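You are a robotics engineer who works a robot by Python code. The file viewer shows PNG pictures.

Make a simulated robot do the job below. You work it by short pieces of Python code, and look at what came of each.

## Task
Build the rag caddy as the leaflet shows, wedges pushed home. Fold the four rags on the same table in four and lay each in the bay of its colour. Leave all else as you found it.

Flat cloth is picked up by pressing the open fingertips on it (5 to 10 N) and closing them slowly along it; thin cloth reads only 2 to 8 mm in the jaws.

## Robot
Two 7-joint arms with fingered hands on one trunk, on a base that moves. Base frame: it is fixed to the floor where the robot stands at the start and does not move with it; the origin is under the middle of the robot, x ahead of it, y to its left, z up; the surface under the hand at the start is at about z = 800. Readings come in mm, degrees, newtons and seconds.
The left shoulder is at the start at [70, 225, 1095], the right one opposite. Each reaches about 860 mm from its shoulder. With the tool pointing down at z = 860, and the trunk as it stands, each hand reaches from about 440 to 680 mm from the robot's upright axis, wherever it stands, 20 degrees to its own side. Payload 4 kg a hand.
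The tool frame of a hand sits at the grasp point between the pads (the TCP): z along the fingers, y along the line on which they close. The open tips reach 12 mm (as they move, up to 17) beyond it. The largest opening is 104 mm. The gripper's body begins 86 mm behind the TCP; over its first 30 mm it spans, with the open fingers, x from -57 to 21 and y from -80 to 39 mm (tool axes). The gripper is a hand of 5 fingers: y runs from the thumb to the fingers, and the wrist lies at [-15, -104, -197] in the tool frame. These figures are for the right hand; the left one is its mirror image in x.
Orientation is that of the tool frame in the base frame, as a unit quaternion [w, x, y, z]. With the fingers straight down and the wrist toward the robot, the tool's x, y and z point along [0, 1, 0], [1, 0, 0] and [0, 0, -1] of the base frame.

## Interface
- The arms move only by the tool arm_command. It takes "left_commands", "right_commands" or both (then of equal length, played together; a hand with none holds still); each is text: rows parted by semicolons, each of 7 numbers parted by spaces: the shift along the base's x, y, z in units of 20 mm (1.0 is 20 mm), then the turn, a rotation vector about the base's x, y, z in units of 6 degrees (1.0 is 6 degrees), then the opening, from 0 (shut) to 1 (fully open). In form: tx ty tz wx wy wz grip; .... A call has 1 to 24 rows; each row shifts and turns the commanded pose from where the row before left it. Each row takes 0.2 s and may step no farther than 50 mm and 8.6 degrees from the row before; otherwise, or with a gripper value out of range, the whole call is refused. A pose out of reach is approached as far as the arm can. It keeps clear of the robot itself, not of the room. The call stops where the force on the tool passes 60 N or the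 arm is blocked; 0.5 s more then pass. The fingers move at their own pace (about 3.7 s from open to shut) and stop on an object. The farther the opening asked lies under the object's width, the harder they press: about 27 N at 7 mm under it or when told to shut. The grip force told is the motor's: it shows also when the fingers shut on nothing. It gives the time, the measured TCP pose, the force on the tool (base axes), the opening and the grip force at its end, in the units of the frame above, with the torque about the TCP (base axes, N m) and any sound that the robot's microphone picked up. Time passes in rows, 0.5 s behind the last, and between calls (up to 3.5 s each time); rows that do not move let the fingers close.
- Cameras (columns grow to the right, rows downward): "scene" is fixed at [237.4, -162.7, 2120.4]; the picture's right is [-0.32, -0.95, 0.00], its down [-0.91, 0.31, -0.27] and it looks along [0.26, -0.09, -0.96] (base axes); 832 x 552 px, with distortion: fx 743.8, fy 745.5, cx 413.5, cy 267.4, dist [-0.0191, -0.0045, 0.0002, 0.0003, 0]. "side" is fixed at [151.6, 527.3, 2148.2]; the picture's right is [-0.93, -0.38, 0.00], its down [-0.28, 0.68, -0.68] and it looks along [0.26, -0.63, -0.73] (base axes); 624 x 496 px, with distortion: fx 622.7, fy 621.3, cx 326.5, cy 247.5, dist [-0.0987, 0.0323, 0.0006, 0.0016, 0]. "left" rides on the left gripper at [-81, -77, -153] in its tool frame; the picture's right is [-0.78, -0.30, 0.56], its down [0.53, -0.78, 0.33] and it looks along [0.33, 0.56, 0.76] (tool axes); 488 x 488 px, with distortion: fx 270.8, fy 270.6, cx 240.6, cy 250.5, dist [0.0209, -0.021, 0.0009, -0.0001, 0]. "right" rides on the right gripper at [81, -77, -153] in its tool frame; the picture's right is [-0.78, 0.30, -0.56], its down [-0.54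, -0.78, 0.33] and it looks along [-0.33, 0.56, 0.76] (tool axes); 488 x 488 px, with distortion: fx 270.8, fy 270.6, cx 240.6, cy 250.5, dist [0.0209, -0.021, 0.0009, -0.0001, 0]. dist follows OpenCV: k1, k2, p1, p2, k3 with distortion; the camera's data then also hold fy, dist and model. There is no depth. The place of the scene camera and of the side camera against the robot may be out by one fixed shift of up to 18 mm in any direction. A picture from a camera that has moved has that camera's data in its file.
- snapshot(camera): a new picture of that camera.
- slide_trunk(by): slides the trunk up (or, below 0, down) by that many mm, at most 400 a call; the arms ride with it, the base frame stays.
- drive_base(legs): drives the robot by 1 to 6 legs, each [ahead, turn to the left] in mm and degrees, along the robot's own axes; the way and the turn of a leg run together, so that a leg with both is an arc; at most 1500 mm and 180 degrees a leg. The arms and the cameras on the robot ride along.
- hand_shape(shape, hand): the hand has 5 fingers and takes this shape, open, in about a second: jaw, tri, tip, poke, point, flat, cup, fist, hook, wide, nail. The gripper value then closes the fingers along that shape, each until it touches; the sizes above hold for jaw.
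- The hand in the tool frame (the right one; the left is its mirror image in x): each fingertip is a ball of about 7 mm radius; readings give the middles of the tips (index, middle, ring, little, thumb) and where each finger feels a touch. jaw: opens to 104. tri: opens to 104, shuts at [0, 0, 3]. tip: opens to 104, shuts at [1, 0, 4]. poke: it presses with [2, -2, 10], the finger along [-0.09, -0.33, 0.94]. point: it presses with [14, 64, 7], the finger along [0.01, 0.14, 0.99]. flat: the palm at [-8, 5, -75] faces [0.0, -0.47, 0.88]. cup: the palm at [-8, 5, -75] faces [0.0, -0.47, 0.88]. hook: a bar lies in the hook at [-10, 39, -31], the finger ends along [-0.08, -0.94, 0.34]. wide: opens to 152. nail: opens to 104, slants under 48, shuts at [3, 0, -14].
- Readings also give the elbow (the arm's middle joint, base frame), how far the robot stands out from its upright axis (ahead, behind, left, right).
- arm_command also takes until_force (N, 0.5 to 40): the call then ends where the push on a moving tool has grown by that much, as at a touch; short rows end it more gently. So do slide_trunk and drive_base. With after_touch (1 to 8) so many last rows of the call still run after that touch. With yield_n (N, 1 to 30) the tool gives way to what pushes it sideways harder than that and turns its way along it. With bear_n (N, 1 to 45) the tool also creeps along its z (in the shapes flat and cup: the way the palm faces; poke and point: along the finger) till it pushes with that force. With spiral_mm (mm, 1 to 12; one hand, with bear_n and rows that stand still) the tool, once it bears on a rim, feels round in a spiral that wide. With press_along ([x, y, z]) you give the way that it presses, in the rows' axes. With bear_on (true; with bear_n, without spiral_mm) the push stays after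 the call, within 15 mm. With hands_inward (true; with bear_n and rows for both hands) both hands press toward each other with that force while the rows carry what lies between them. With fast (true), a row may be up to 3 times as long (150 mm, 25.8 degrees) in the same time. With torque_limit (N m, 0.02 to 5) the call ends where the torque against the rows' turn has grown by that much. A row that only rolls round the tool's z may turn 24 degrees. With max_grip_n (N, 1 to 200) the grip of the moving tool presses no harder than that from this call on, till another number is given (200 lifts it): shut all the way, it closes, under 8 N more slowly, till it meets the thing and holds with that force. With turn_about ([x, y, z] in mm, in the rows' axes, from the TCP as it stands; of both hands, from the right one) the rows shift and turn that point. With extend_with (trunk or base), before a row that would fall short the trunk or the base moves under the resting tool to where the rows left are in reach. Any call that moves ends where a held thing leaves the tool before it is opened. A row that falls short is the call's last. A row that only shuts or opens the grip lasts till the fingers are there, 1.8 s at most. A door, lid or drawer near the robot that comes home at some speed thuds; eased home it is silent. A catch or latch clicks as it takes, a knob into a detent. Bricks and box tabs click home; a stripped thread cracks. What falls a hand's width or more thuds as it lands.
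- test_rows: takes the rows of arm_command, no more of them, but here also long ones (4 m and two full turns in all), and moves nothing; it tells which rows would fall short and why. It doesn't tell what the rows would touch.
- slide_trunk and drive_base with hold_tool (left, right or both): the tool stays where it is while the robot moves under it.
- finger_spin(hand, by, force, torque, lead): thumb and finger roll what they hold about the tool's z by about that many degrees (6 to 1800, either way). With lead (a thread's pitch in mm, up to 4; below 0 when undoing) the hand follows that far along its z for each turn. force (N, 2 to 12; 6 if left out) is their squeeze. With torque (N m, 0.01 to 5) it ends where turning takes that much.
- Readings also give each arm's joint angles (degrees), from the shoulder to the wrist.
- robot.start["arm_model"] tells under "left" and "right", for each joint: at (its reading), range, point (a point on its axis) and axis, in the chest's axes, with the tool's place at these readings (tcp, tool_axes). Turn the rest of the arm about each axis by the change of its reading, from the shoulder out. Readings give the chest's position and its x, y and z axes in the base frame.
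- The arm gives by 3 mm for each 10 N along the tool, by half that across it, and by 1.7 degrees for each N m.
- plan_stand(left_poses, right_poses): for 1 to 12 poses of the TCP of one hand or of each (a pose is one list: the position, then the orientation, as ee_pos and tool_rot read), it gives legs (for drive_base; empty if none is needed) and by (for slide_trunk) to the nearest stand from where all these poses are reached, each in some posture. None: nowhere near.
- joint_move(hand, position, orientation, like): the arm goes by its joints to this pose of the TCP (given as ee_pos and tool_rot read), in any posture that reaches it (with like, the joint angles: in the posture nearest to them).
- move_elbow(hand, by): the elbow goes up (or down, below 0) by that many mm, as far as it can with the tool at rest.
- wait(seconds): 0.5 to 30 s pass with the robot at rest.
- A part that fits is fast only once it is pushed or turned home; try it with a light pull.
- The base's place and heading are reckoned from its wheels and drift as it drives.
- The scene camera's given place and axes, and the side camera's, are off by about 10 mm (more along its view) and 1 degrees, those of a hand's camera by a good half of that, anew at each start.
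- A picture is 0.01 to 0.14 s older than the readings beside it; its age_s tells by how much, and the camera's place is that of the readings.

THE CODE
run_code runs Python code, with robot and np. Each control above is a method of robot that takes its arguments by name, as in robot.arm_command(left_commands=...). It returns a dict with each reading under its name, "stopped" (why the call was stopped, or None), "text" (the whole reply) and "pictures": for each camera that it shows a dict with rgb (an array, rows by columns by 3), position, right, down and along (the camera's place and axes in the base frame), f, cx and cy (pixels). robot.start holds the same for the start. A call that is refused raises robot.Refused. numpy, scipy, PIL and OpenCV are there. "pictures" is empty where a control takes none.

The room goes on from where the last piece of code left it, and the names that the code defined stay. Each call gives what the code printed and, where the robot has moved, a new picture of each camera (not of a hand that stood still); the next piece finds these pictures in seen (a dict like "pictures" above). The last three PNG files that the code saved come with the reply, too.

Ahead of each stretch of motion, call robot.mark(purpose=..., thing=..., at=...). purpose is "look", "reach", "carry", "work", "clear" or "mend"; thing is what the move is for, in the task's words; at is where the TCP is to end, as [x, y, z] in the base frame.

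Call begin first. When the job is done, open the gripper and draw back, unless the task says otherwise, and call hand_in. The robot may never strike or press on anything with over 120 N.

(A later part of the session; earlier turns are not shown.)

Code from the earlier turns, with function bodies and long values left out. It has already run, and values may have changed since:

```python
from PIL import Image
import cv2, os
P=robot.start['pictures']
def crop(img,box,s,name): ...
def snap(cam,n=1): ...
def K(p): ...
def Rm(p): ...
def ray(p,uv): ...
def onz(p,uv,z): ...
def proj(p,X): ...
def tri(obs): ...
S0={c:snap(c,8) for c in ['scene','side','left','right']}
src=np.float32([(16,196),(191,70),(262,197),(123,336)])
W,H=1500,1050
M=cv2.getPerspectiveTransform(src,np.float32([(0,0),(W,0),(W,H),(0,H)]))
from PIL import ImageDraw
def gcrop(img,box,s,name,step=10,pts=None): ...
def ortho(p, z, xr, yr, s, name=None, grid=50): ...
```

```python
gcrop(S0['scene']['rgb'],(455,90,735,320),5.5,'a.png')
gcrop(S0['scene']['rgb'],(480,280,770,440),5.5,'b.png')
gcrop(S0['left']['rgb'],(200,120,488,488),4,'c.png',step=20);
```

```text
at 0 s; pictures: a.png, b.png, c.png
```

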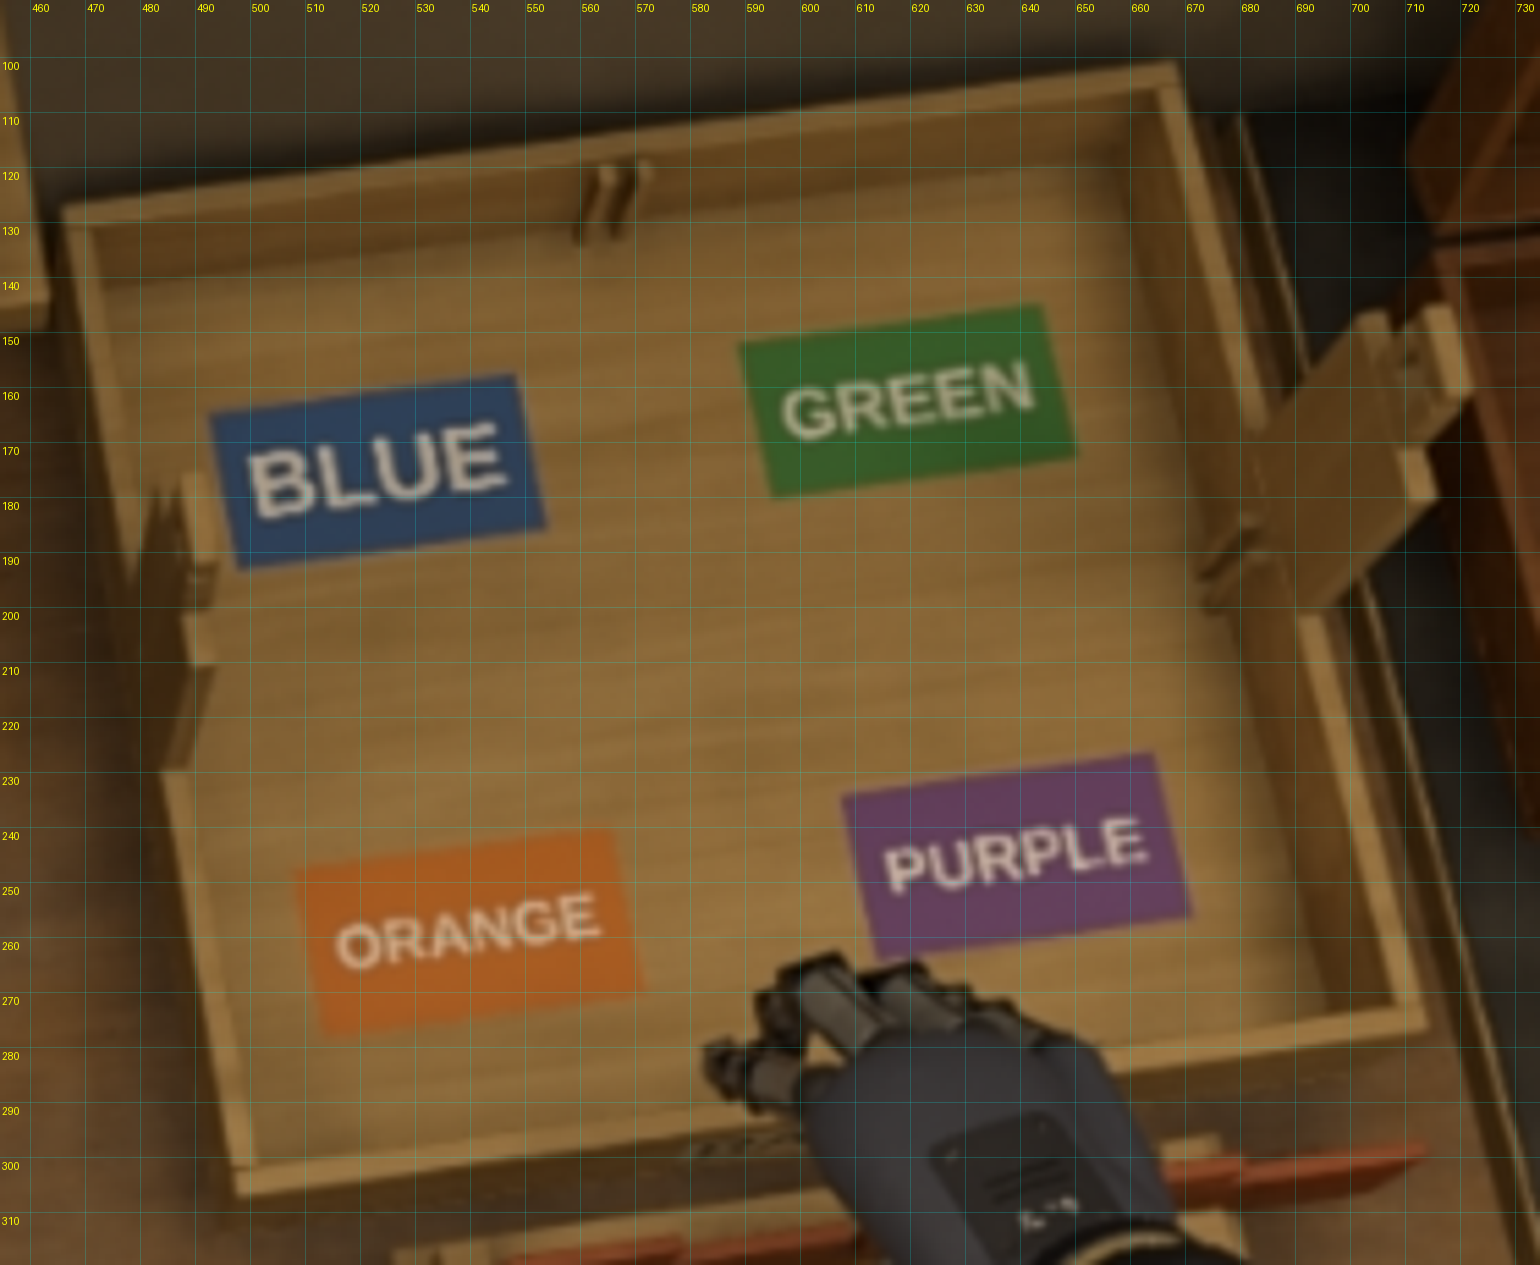

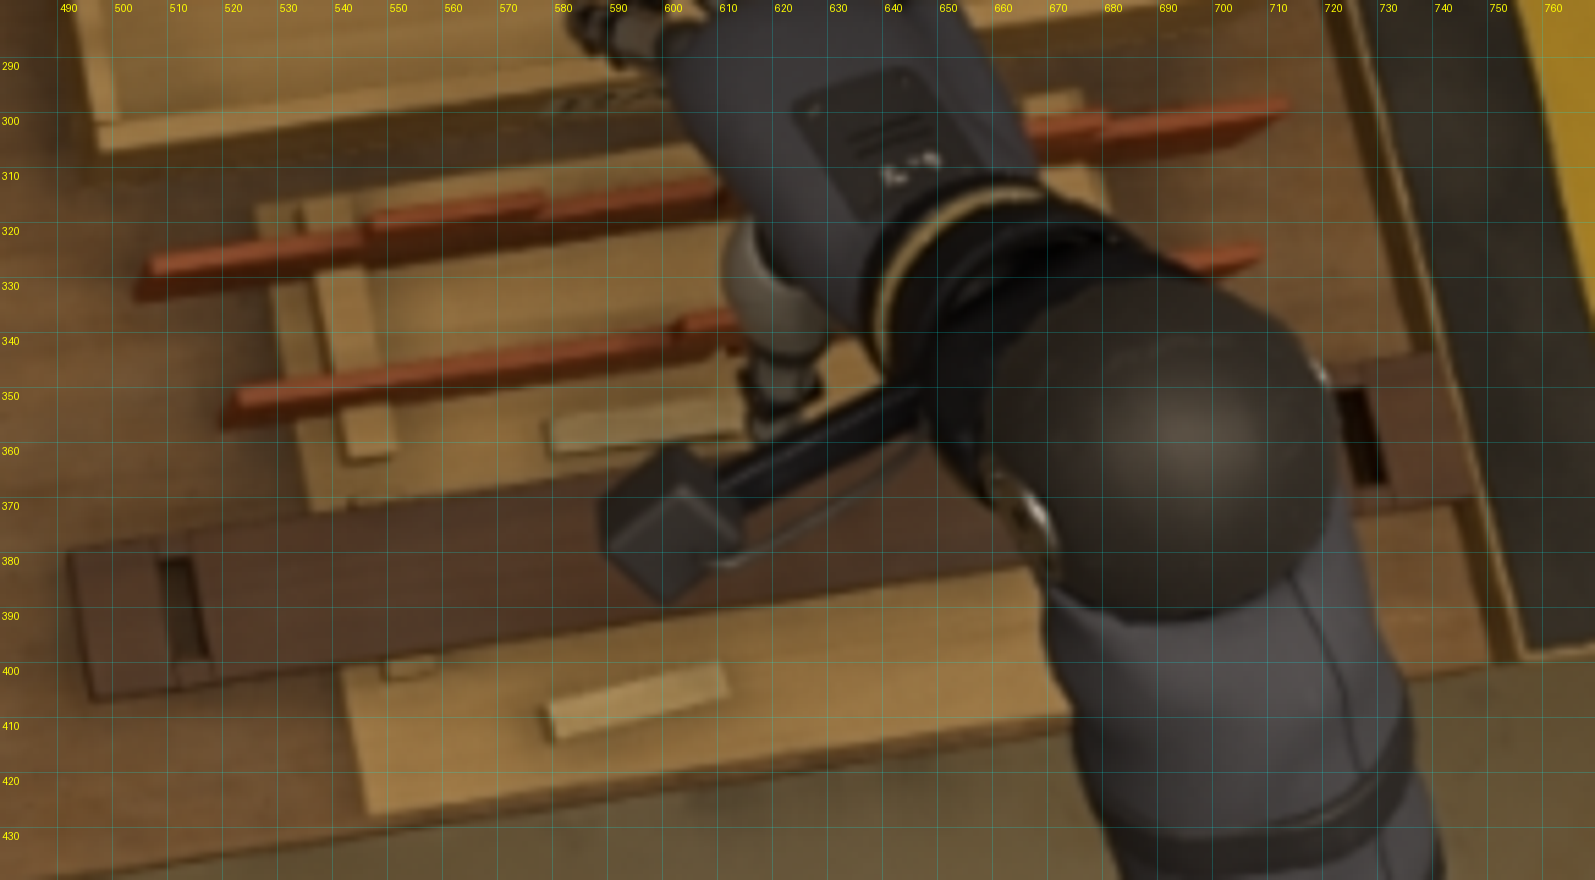

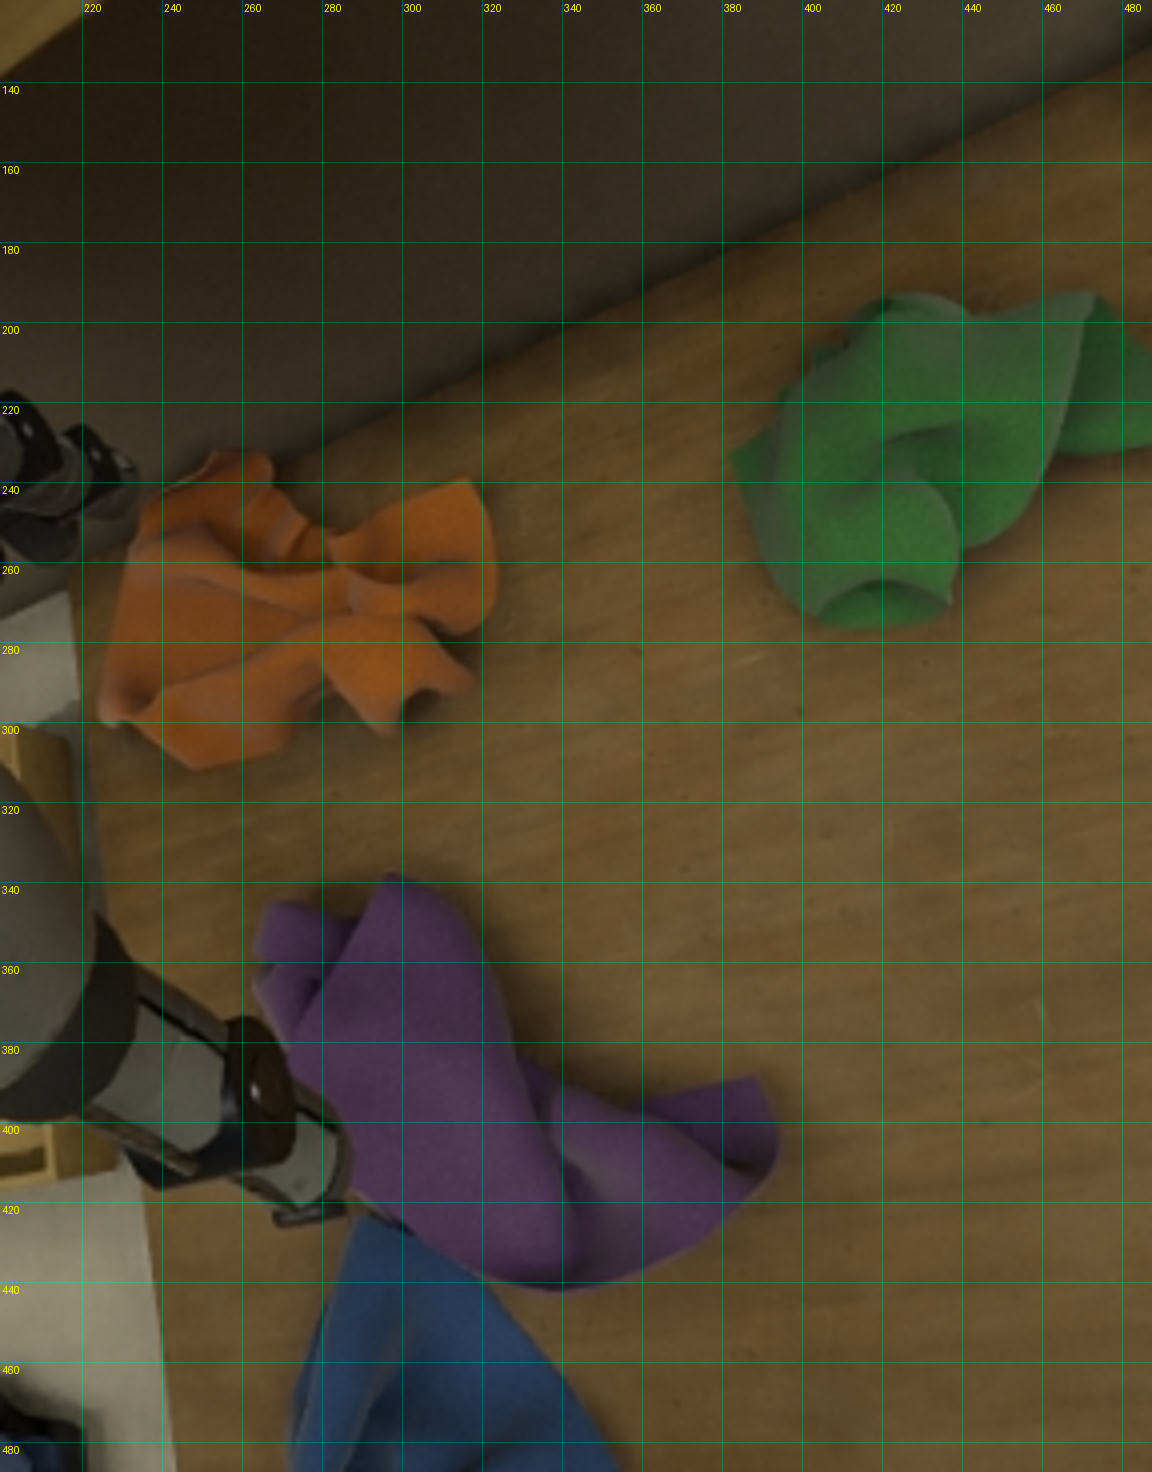

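```python
def cp(box,s): return lambda X,Y:(box[0]+X/s-0.5,box[1]+Y/s-0.5)
sa=cp((455,90),5.5); sb=cp((480,280),5.5); sd=cp((220,150),6); rr=cp((0,70),3.5); ll=cp((200,120),4)
O={}
def ob(v,f,**k):
    for n,xy in k.items(): O.setdefault(n,{})[v]=f(*xy)
ob('scene',sa,bBL=(208,412),bBR=(516,373),bFR=(548,529),bFL=(236,571),gBL=(737,343),gBR=(1043,303),gFR=(1078,457),gFL=(772,500),
   oBL=(291,868),oBR=(612,826),oFR=(648,992),oFL=(322,1037),pBL=(840,795),pBR=(1154,751),pFR=(1194,916),pFL=(877,961),
   rBL=(61,206),rBR=(1174,61),rFR=(1428,1028),rFL=(238,1197),tenL=(200,517),tenR=(1448,350),shL=(199,640),shR=(1417,474))
ob('side',sd,gBL=(434,464),gBR=(549,339),gFR=(645,379),gFL=(530,510),pBL=(722,594),pBR=(833,461),pFL=(828,643),
   oBL=(510,853),oBR=(639,700),oFR=(743,750),oFL=(617,912),bFR=(443,610),rBL=(41,638),rBR=(497,174),rFL=(688,960),tenR=(796,80),shR=(836,161),shL=(397,661),
   d1L=(779,982),d2L=(893,997),d2R=(1222,533),hBL=(897,1166),hFL=(997,1215),hFR=(1419,552),hBR=(1335,516),boardFL=(1173,1160),boardFR=(1433,739),mL=(982,1133),mR=(1351,575))
ob('right',rr,bBL=(793,326),bBR=(920,455),bFR=(884,511),bFL=(745,377),oBL=(638,490),oBR=(798,636),oFR=(744,718),oFL=(566,568),pBL=(907,734),pFL=(861,820),
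   rBL=(830,168),rFL=(414,532),tenL=(840,83),shL=(755,186),d1L=(357,624),d2L=(306,762),d1R=(1075,1186),d2R=(1009,1275),hBL=(44,749),hBR=(1035,1436),boardFL=(19,1196),mL=(61,878))
ob('scene',sb,d1L=(152,266),d2L=(238,397),d1R=(1287,103),d2R=(1260,252),hBL=(68,551),hFL=(92,700),hBR=(1438,351),hFR=(1478,497),boardFL=(369,815),mL=(184,609),mR=(1363,437))
for n,o in O.items():
    if len(o)>1: print(n,list(o),*tri([(S0[v],uv) for v,uv in o.items()]))
print('shelf FR',tri([(S0['scene'],(463,144)),(S0['side'],sd(290,272))]))
print('shelf FL',tri([(S0['scene'],(66,196)),(S0['side'],(96,370))]))
```

```text
bBL ['scene', 'right'] [ 724.4 -481.   824. ] [1.7, 1.7]
bBR ['scene', 'right'] [ 704.6 -585.9  824.9] [1.9, 1.9]
bFR ['scene', 'side', 'right'] [ 687.1 -589.6  788.6] [26.8, 29.2, 2.9]
bFL ['scene', 'right'] [ 666.9 -470.6  824.3] [0.9, 0.9]
gBL ['scene', 'side'] [ 727.3 -669.3  804.9] [28.5, 28.5]
gBR ['scene', 'side'] [ 708.7 -777.1  804.9] [30.0, 30.0]
gFR ['scene', 'side'] [ 648.1 -760.9  813.6] [29.7, 29.7]
gFL ['scene', 'side'] [ 668.2 -657.   807.3] [29.0, 29.0]
oBL ['scene', 'side', 'right'] [ 594.7 -457.9  790.8] [23.0, 28.5, 6.5]
oBR ['scene', 'side', 'right'] [ 575.5 -570.4  788.4] [23.8, 29.2, 5.7]
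oFR ['scene', 'side', 'right'] [ 516. -560.  789.] [23.3, 30.7, 7.6]
oFL ['scene', 'side', 'right'] [ 535.6 -447.8  787.2] [22.3, 29.5, 8.0]
pBL ['scene', 'side', 'right'] [ 561.7 -651.5  788.9] [24.8, 31.4, 7.5]
pBR ['scene', 'side'] [ 538.8 -740.2  817.2] [28.1, 28.1]
pFL ['scene', 'side', 'right'] [ 500.7 -639.   791.7] [23.1, 31.8, 9.3]
rBL ['scene', 'side', 'right'] [ 830.5 -451.1  849.4] [26.5, 27.2, 2.7]
rBR ['scene', 'side'] [ 762.1 -834.1  854.3] [30.3, 30.3]
rFL ['scene', 'side', 'right'] [ 478.5 -389.5  851.1] [19.3, 28.7, 10.3]
tenL ['scene', 'right'] [ 624.4 -422.  1009.8] [1.2, 1.2]
tenR ['scene', 'side'] [ 584.5 -788.5 1011. ] [27.1, 27.1]
shL ['scene', 'side', 'right'] [ 630.1 -419.6  952.4] [22.2, 24.1, 3.5]
shR ['scene', 'side'] [ 561.  -783.5  972.7] [26.8, 26.8]
d1L ['side', 'right', 'scene'] [ 436.9 -392.3  853.3] [29.2, 12.2, 17.6]
d2L ['side', 'right', 'scene'] [ 387.9 -403.6  855.8] [29.7, 13.6, 16.2]
d2R ['side', 'right', 'scene'] [ 329.3 -709.1  882.3] [32.6, 12.8, 20.0]
hBL ['side', 'right', 'scene'] [ 361.6 -339.3  833.5] [29.3, 13.3, 16.1]
hFL ['side', 'scene'] [ 321.  -327.3  845. ] [21.9, 21.9]
hFR ['side', 'scene'] [ 246.5 -746.2  868.5] [27.5, 27.5]
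hBR ['side', 'right', 'scene'] [ 284.4 -749.6  872.3] [32.2, 12.1, 21.5]
boardFL ['side', 'right', 'scene'] [ 256.3 -402.3  820.3] [30.2, 14.0, 16.4]
mL ['side', 'right', 'scene'] [ 332.1 -365.9  840.6] [30.2, 14.6, 15.6]
mR ['side', 'scene'] [ 274.  -723.6  862.9] [26.6, 26.6]
d1R ['right', 'scene'] [ 354.1 -745.5  875.2] [2.9, 2.9]
shelf FR (array([ 630.7, -353.4, 1234.9]), [20.1, 20.1])
shelf FL (array([ 721.4,  155.6, 1227.9]), [13.1, 13.1])
at 0 s; pictures: none, as the robot has not moved
```

```python
from scipy.spatial.transform import Rotation as Rot
from scipy.optimize import least_squares
def q2R(q): return Rot.from_quat([q[1],q[2],q[3],q[0]]).as_matrix()
def R2q(R):
    q=Rot.from_matrix(R).as_quat(); return [q[3],q[0],q[1],q[2]]
st=robot.start
def tips(r,h): return np.array(r[h+'_ee_pos'])+np.array(r[h+'_fingertips'])@q2R(r[h+'_tool_rot']).T
def wrist(r,h): return np.array(r[h+'_ee_pos'])+q2R(r[h+'_tool_rot'])@np.array([-15*(1 if h=='right' else -1),-104,-197.])
for c in ['scene','side']:
    pts=proj(S0[c],np.r_[tips(st,'right'),tips(st,'left'),[wrist(st,'right'),wrist(st,'left')]])
    print(c,pts)
gcrop(S0['scene']['rgb'],(200,160,320,310),6,'a.png',pts=proj(S0['scene'],np.r_[tips(st,'left'),[wrist(st,'left')]]))
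gcrop(S0['side']['rgb'],(160,230,300,340),7,'b.png',pts=proj(S0['side'],np.r_[tips(st,'left'),[wrist(st,'left')]]))
gcrop(S0['right']['rgb'],(190,190,360,440),5,'c.png',pts=proj(S0['right'],tips(st,'right')));
```

```text
scene [[581.9 281.8]
 [591.7 278.1]
 [602.8 274.2]
 [615.9 268.7]
 [615.5 354.7]
 [260.2 196. ]
 [248.7 198.3]
 [236.  201. ]
 [222.9 201.6]
 [278.3 272.5]
 [686.5 359.7]
 [245.2 266.6]]
side [[382.5 242.8]
 [384.4 238.5]
 [386.8 233. ]
 [389.9 223.8]
 [429.5 254.6]
 [204.6 315.8]
 [199.8 321.6]
 [195.  327.1]
 [191.  327.8]
 [254.5 335.9]
 [462.5 193.6]
 [264.4 283.5]]
at 0 s; pictures: a.png, b.png, c.png
```

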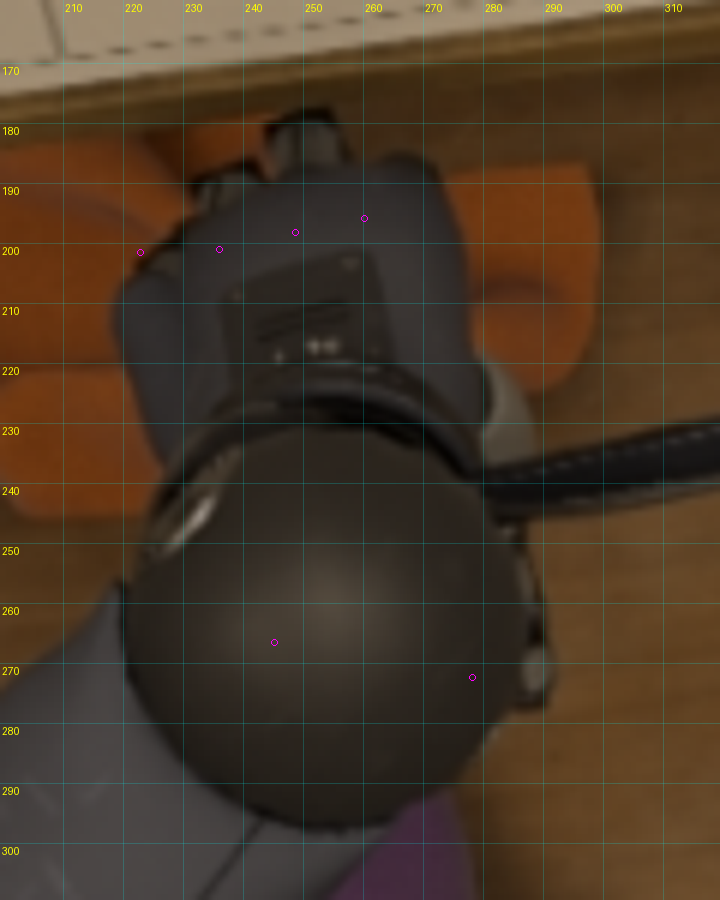

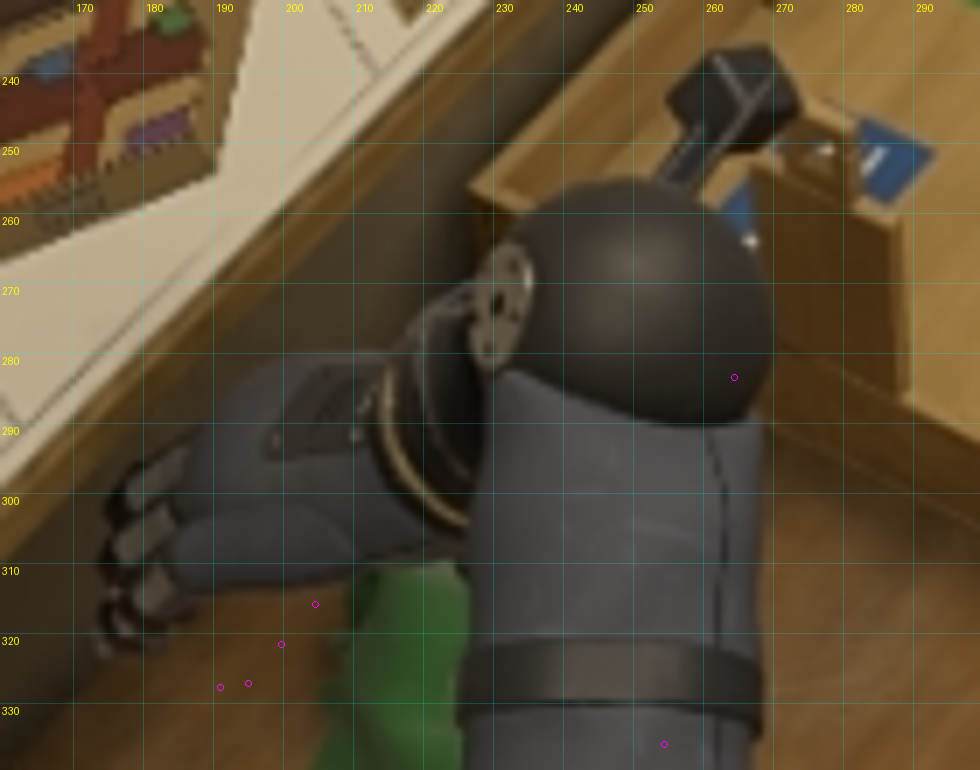

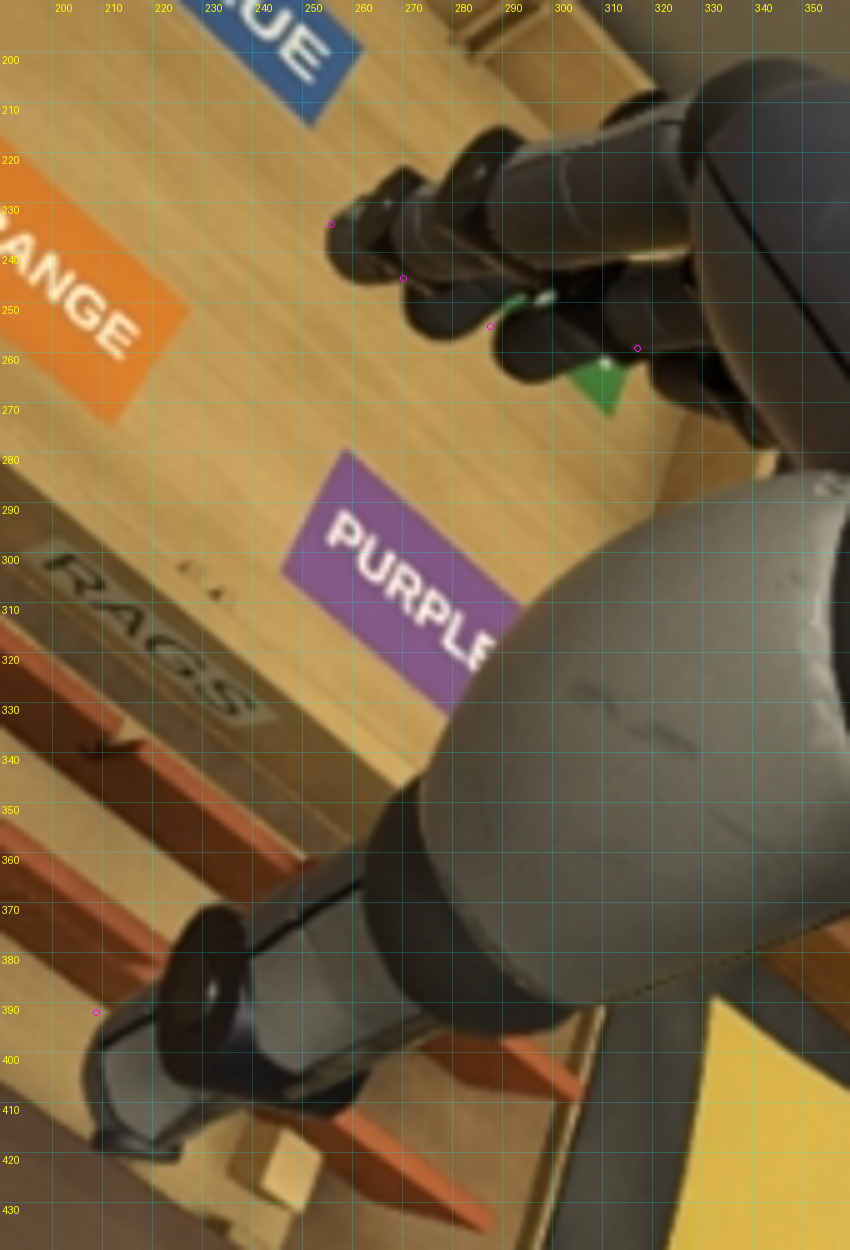

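```python
CAL={c:np.zeros(6) for c in ['scene','side','left','right']}   # shift (cam axes, mm), turn (cam axes, deg)
def cal(p,cam,c=None,stand=None):
    c=CAL[cam] if c is None else c
    R=Rm(p).T  # cam->world
    pos=np.array(p['position'])+R@c[:3]; R2=R@Rot.from_rotvec(np.radians(c[3:])).as_matrix()
    if stand is not None:
        Z=Rot.from_euler('z',stand[2],degrees=True).as_matrix(); pos=Z@pos+np.array([stand[0],stand[1],0]); R2=Z@R2
    q=dict(p); q['position']=pos; q['right'],q['down'],q['along']=R2.T; return q
def fproj(p,X):
    c=(np.atleast_2d(X)-p['position'])@np.array([p['right'],p['down'],p['along']]).T
    a=c[:,0]/c[:,2];b=c[:,1]/c[:,2];r2=a*a+b*b;k1,k2,p1,p2,k3=p['dist'];f=1+k1*r2+k2*r2*r2
    return np.c_[(a*f+2*p1*a*b+p2*(r2+2*a*a))*p['f']+p['cx'],(b*f+p1*(r2+2*b*b)+2*p2*a*b)*p['fy']+p['cy']]
KN=[('scene',wrist(st,'left'),(253.8,264.3),1),('scene',wrist(st,'right'),(690.8,360.4),1),('side',wrist(st,'left'),(249,274.5),1),('side',wrist(st,'right'),(447,187.5),1),
    ('right',tips(st,'right')[0],(262.5,238.5),1.5),('right',tips(st,'right')[1],(278.5,249.5),1.5),('right',tips(st,'right')[2],(296,258.5),1.5),
    ('side',tips(st,'right')[0],sd(888,518),1.5),('side',tips(st,'right')[4],sd(1168,585),1.5)]
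O['shelfFR']={'scene':(463,144),'side':sd(290,272)}
names=[n for n in O if len(O[n])>1]
X0=np.array([tri([(S0[v],uv) for v,uv in O[n].items()])[0] for n in names])
cams=['scene','side','right']
lab=[i for i,n in enumerate(names) if n[0] in 'bgop' and len(n)==3]
def res(x):
    C={c:x[6*i:6*i+6] for i,c in enumerate(cams)}; X=x[18:].reshape(-1,3); r=[]
    V={c:cal(S0[c],c,C[c]) for c in cams}
    for c in cams: r+=list(C[c]/(np.array([15,15,20,1,1,1]) if c!='right' else np.array([4,4,6,.5,.5,.5])))
    for i,n in enumerate(names):
        for v,uv in O[n].items(): r+=list((fproj(V[v],X[i])[0]-uv)/0.5)
    for v,Xk,uv,s in KN: r+=list((fproj(V[v],Xk)[0]-uv)/s)
    r+=list((X[lab,2]-X[lab,2].mean())/0.2)
    return np.array(r)
sol=least_squares(res,np.r_[np.zeros(18),X0.ravel()],loss='soft_l1')
for i,c in enumerate(cams): CAL[c]=sol.x[6*i:6*i+6]; print(c,np.round(CAL[c],2))
PT=dict(zip(names,sol.x[18:].reshape(-1,3)))
for n in names: print(n,PT[n],[np.round(fproj(cal(S0[v],v),PT[n])[0]-uv,1) for v,uv in O[n].items()])
for v,Xk,uv,s in KN: print(v,fproj(cal(S0[v],v),Xk)[0]-uv)
```

```text
scene [-0.3  5.1 -8.4  0.2 -0.5 -0.5]
side [ 2.5  8.4 -3.5 -0.3  1.3 -0.1]
right [-4.7 -4.   3.2 -0.1 -0.3  0.2]
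bBL [ 739.  -475.6  806.6] [array([-0.1,  0.1]), array([0.1, 0.1])]
bBR [ 719.4 -583.3  806.6] [array([-0. ,  0.1]), array([ 0.2, -0.1])]
bFR [ 661.6 -573.3  806.6] [array([ 0.1, -0.1]), array([ 0.1, -0.2]), array([-0.3, -0. ])]
bFL [ 680.3 -465.2  806.6] [array([ 0. , -0.1]), array([-0.1,  0. ])]
gBL [ 706.1 -661.5  806.6] [array([0.1, 0.1]), array([-0.2,  0.1])]
gBR [ 687.3 -769.4  806.6] [array([-0.1, -0. ]), array([ 0.1, -0.2])]
gFR [ 629.6 -758.7  806.6] [array([ 0.1, -0.1]), array([0.1, 0.3])]
gFL [ 647.8 -650.9  806.6] [array([-0.1, -0.2]), array([0.3, 0.1])]
oBL [ 573.4 -446.7  806.6] [array([ 0., -0.]), array([-0.1, -0.2]), array([-0.1,  0. ])]
oBR [ 553.6 -554.7  806.6] [array([-0.2,  0.2]), array([-0.4, -0. ]), array([0.2, 0.3])]
oFR [ 496.1 -544.9  806.6] [array([-0.4, -0.1]), array([ 0., -0.]), array([0.1, 0.4])]
oFL [ 514.8 -436.6  806.6] [array([ 0.1, -0.1]), array([ 0.6, -0.9]), array([-0.3, -0.4])]
pBL [ 540.1 -633.3  806.6] [array([ 0.2, -0.1]), array([-0. ,  0.2]), array([-0.1, -0.1])]
pBR [ 521.5 -740.9  806.6] [array([0.1, 0.1]), array([-0.2, -0. ])]
pFL [ 482.  -622.8  806.6] [array([ 0. , -0.1]), array([-0.1,  0.2]), array([-0. ,  0.1])]
rBL [ 805.9 -441.5  859.1] [array([ 0.1, -0.1]), array([0. , 0.2]), array([-0. , -0.1])]
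rBR [ 740.1 -825.1  857. ] [array([-0., -0.]), array([0., 0.])]
rFL [ 462.3 -381.8  860.6] [array([-0. , -0.1]), array([ 0. , -0.1]), array([-0.1,  0.1])]
tenL [ 633.5 -416.  1000.6] [array([-0.,  0.]), array([0., 0.])]
tenR [ 567.7 -788.2 1003.5] [array([-0., -0.]), array([0.1, 0. ])]
shL [ 609.9 -411.6  960.6] [array([0.2, 0.1]), array([-0.4, -0.3]), array([-0.2, -0. ])]
shR [ 544.4 -784.1  964. ] [array([0. , 0.1]), array([-0.2, -0.1])]
d1L [ 422.2 -385.1  860. ] [array([-0. ,  0.2]), array([ 0.1, -0.2]), array([0.2, 0.3])]
d2L [ 374.8 -397.3  858. ] [array([-0.1,  0.3]), array([ 0.1, -0.3]), array([0.5, 0.4])]
d2R [ 319.2 -718.8  860.1] [array([-0.1, -0.8]), array([-0.4,  0.3]), array([-0.1, -0.3])]
hBL [ 349.7 -333.9  832.3] [array([-0.2, -0. ]), array([-0.1,  0.2]), array([ 0. , -0.3])]
hFL [ 302.9 -325.   834.6] [array([-0.2, -0. ]), array([0.1, 0.1])]
hFR [ 227.  -761.6  838.8] [array([0.6, 0.1]), array([-0.1, -0.2])]
hBR [ 272.8 -770.3  836. ] [array([-0.1,  0.4]), array([ 0.2, -0.1]), array([0. , 0.2])]
boardFL [ 243.8 -399.8  805.3] [array([ 0.1, -0.1]), array([0., 0.]), array([-0.1,  0. ])]
mL [ 319.9 -360.7  837.2] [array([ 0.3, -0.1]), array([ 0.2, -0.1]), array([-0.3,  0.5])]
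mR [ 255.5 -735.9  836.3] [array([0.1, 0. ]), array([-0. , -0.1])]
d1R [ 360.  -746.2  861.2] [array([ 0., -0.]), array([0., 0.])]
shelfFR [ 612.4 -346.3 1237.1] [array([-0., -0.]), array([0., 0.])]
scene [-0.  -0.3]
scene [-0.2  0.1]
side [0.3 0.6]
side [-0.  -0.4]
right [ 1.  -0.1]
right [-0.4 -0.4]
right [-0.2  0.3]
side [0.1 0.4]
side [0.1 1.1]
at 0 s; pictures: none, as the robot has not moved
```

```python
AM=robot.start['arm_model']
def fk(h,q):
    m=AM[h]; R=np.eye(3); t=np.zeros(3); P_=[];A_=[]
    for i in range(7):
        a=np.array(m['axis'][i]);a=a/np.linalg.norm(a);p=np.array(m['point'][i])
        P_.append(R@p+t);A_.append(R@a)
        Ri=Rot.from_rotvec(a*np.radians(q[i]-m['at'][i])).as_matrix()
        t=R@(p-Ri@p)+t;R=R@Ri
    return R@np.array(m['tcp'])+t,R@np.array(m['tool_axes']).T,np.array(P_),np.array(A_)
RD=np.array([[0,1,0],[1,0,0],[0,0,-1.]]).T
def Rz(a): return Rot.from_euler('z',a,degrees=True).as_matrix()
def Rx(a): return Rot.from_euler('x',a,degrees=True).as_matrix()
def Ry(a): return Rot.from_euler('y',a,degrees=True).as_matrix()
def ik(h,p,R,q0=None,n=60):
    m=AM[h];rg=np.array(m['range']);q=np.array(m['at'] if q0 is None else q0,float);mid=rg.mean(1);hw=(rg[:,1]-rg[:,0])/2
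    for it in range(n):
        t,Rt,P_,A_=fk(h,q)
        e=np.r_[(p-t)/200,Rot.from_matrix(R@Rt.T).as_rotvec()]
        J=np.r_[np.cross(A_,t-P_).T/200,A_.T]
        Ji=J.T@np.linalg.inv(J@J.T+1e-3*np.eye(6))
        g=-((q-mid)/hw)**7*0.3
        dq=Ji@e+(np.eye(7)-Ji@J)@g*(1 if it<n-10 else 0)
        dq*=min(1,0.3/max(1e-9,np.abs(dq).max()))
        q=np.clip(q+np.degrees(dq),rg[:,0],rg[:,1])
    t,Rt,P_,A_=fk(h,q)
    return q,np.linalg.norm(p-t),np.degrees(np.linalg.norm(Rot.from_matrix(R@Rt.T).as_rotvec())),np.min(np.minimum(q-rg[:,0],rg[:,1]-q)),P_[3]
def uvT(p): return Rz(9.8)@np.array(p,float)
for n in ['tenL','tenR','hBL','hFR','d1L','d1R','d2L','shelfFR','boardFL']: print(n,uvT(PT[n]))
sc=cal(S0['scene'],'scene')
print('shelfFL',uvT(onz(sc,(66,196),1237)),'table',[uvT(onz(sc,p,800)) for p in [(185,482),(750,400),(165,192),(678,112)]])
Q0={'right':[20,60,60,90,60,-60,0],'left':[20,60,-60,90,-60,-60,0]}
def chk(u0,v0,zt):
    print('stand',u0,v0,zt)
    for nm,h,p,yaw in [('d1 pick','right',(482,-470,845),0),('d1 put','right',(694,-470,845),0),('d2 pick','right',(437,-491,860),0),('d2 put+','right',(694,-491,860),90),('d2 put-','right',(694,-491,860),-90),
        ('h pick','right',(377,-491,830),0),('h put','right',(694,-491,1020),0),('w pick','right',(335,-447,815),0),('w pick180','right',(335,-447,815),180),('w pick180b','right',(410,-470,815),180),('wR','right',(694,-640,985),0),('wL','right',(694,-340,985),0),
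        ('green','right',(780,-585,840),0),('blue','right',(780,-400,840),0),('L post','left',(694,-320,970),0),('orange rag','left',(780,160,815),0),('blue rag','left',(400,150,815),0),
        ('fold nearR','right',(340,-260,805),0),('fold nearL','left',(340,0,805),0),('hang','left',(500,0,1200),0)]:
        q,e,a,mg,el=ik(h,np.array(p,float)-[u0,v0,zt],Rz(yaw)@RD,Q0[h])
        print('  %-11s err %4.0f %3.0f margin %3.0f'%(nm,e,a,mg),np.round(q),np.round(el+[u0,v0,zt]))
chk(20,-200,1095);chk(20,-200,1250)
```

```text
tenL [ 695.1 -302.1 1000.6]
tenR [ 693.6 -680.1 1003.5]
hBL [ 401.5 -269.5  832.3]
hFR [ 353.3 -711.8  838.8]
d1L [ 481.5 -307.6  860. ]
d1R [ 481.8 -674.   861.2]
d2L [ 436.9 -327.7  858. ]
shelfFR [ 662.4 -237.  1237.1]
boardFL [ 308.3 -352.4  805.3]
shelfFL [ 664.9  280.7 1237. ] table [array([306.3, 279.6, 800. ]), array([ 303.7, -719. ,  800. ]), array([846.5, 286.4, 800. ]), array([ 870. , -726.3,  800. ])]
stand 20 -200 1095
  d1 pick     err    0   0 margin  12 [ 30.  63. -33. 132.  44. -82.  51.] [ 183. -715.  967.]
  d1 put      err    0   0 margin  38 [ 54.  36. -39.  83.  39. -77.  27.] [ 321. -608.  946.]
  d2 pick     err    0   0 margin   4 [ 15.  73. -18. 140.  48. -78.  53.] [ 135. -739. 1002.]
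  d2 put+     err    1   0 margin   7 [  83.   19.  -49.    9.   87.  -97. -100.] [ 406. -517. 1072.]
  d2 put-     err    0   0 margin  11 [  62.  -12.   17.   53.  -60. -104.   72.] [ 385. -363.  960.]
  h pick      err   33   5 margin   0 [-20.  65.  10. 144.  40. -79.  49.] [  61. -724.  959.]
  h put       err    0   0 margin  33 [ 87.  44. -62.  79.  63. -82.  29.] [ 340. -641. 1091.]
  w pick      err   95  15 margin   0 [-23.  55.   1. 144.  26. -87.  50.] [  36. -697.  915.]
  w pick180   err  196  32 margin   0 [  38.  -23.   34.  123. -112. -115.   97.] [ 292. -306.  862.]
  w pick180b  err  168  21 margin   0 [  53.  -23.   53.  108. -105. -115.  109.] [ 345. -311.  919.]
  wR          err    0   0 margin  36 [ 76.  51. -45.  67.  62. -79.   6.] [ 307. -671. 1054.]
  wL          err    0   0 margin  32 [ 87.  29. -70.  81.  57. -83.  48.] [ 387. -570. 1088.]
  green       err    0   0 margin  39 [ 67.  28. -30.  41.  42. -64.  -4.] [ 370. -569.  993.]
  blue        err    0   0 margin  40 [ 65.  17. -41.  54.  32. -70.  21.] [ 386. -507.  973.]
  L post      err    0   0 margin  11 [ 91. -12. -74.  47.  48. -82.  56.] [ 409.  -60. 1105.]
  orange rag  err    0   0 margin  41 [ 63.  24. -25.  43.  35. -64.  -2.] [369. 153. 971.]
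  blue rag    err    0   0 margin   5 [  4. 105. -33. 139.  35. -41.  76.] [ 101.  346. 1173.]
  fold nearR  err    8   2 margin   0 [ -13.  -12.  -40.  144.  -37. -103.   11.] [  30. -345.  780.]
  fold nearL  err   85  14 margin   0 [  6.  58. -35. 144.  17. -95.  65.] [124. 300. 913.]
  hang        err    0   0 margin  21 [136.  48. -92. 103.  97. -94.  55.] [ 254.  257. 1264.]
stand 20 -200 1250
  d1 pick     err    0   0 margin  25 [ -4.  19.  -1. 119.  14. -77.  10.] [  89. -534.  938.]
  d1 put      err    0   0 margin  43 [ 35.  20. -18.  71.  20. -64.  11.] [ 284. -530. 1004.]
  d2 pick     err    0   0 margin  17 [-12.  21.   6. 127.  18. -78.   8.] [  45. -543.  945.]
  d2 put+     err   28   2 margin   0 [  72.   15.  -33.    2.   72.  -86. -111.] [ 401. -500. 1167.]
  d2 put-     err    0   0 margin  20 [ 54.  -3.  -3.  36. -36. -93.  93.] [ 370. -408. 1075.]
  h pick      err    0   0 margin  12 [-25.  12.  12. 132.  17. -71.  -0.] [ -28. -499.  950.]
  h put       err    0   0 margin  38 [ 57.  39. -41.  83.  44. -77.  26.] [ 319. -623. 1118.]
  w pick      err    0   0 margin   8 [-34.  10.   4. 136.   7. -64.   5.] [ -76. -484.  971.]
  w pick180   err  147  21 margin   0 [  19.  -23.   37.  108.  -71. -115.  127.] [ 206. -307.  964.]
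  w pick180b  err   95  11 margin   0 [  35.  -23.   49.   90.  -72. -115.  132.] [ 277. -310. 1003.]
  wR          err    0   0 margin  45 [ 50.  43. -24.  68.  48. -70.   1.] [ 289. -645. 1105.]
  wL          err    0   0 margin  34 [ 56.  23. -47.  82.  30. -81.  39.] [ 356. -538. 1090.]
  green       err   12   1 margin  18 [ 61.  20. -32.  20.  47. -42. -14.] [ 372. -530. 1115.]
  blue        err    0   0 margin  30 [ 55.   7. -29.  34.  20. -49.  13.] [ 370. -457. 1078.]
  L post      err    0   0 margin  11 [ 73. -12. -72.  46.  32. -72.  59.] [ 396.  -62. 1161.]
  orange rag  err   14   1 margin   0 [ 67.  14. -52.   2.  71. -33. -22.] [ 393.   88. 1133.]
  blue rag    err    0   0 margin  22 [-15.  75. -27. 122.  14. -43.  66.] [  82.  341. 1153.]
  fold nearR  err    0   0 margin  17 [-20.   8. -38. 127. -28. -76.  36.] [  -7. -457.  936.]
  fold nearL  err    0   0 margin  10 [-17.  45. -34. 134.  -7. -69.  57.] [  35.  252. 1016.]
  hang        err    0   0 margin  21 [112.  57. -85. 123.  79. -88.  66.] [ 272.  291. 1324.]
at 0 s; pictures: none, as the robot has not moved
```

```python
gcrop(S0['side']['rgb'],(380,270,440,335),16,'a.png')
gcrop(S0['right']['rgb'],(50,340,200,465),8,'b.png')
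im=np.clip(S0['side']['rgb'].astype(float)*1.8,0,255).astype(np.uint8)
gcrop(im,(330,230,624,496),4,'c.png',step=0);
```

```text
at 0 s; pictures: a.png, b.png, c.png
```

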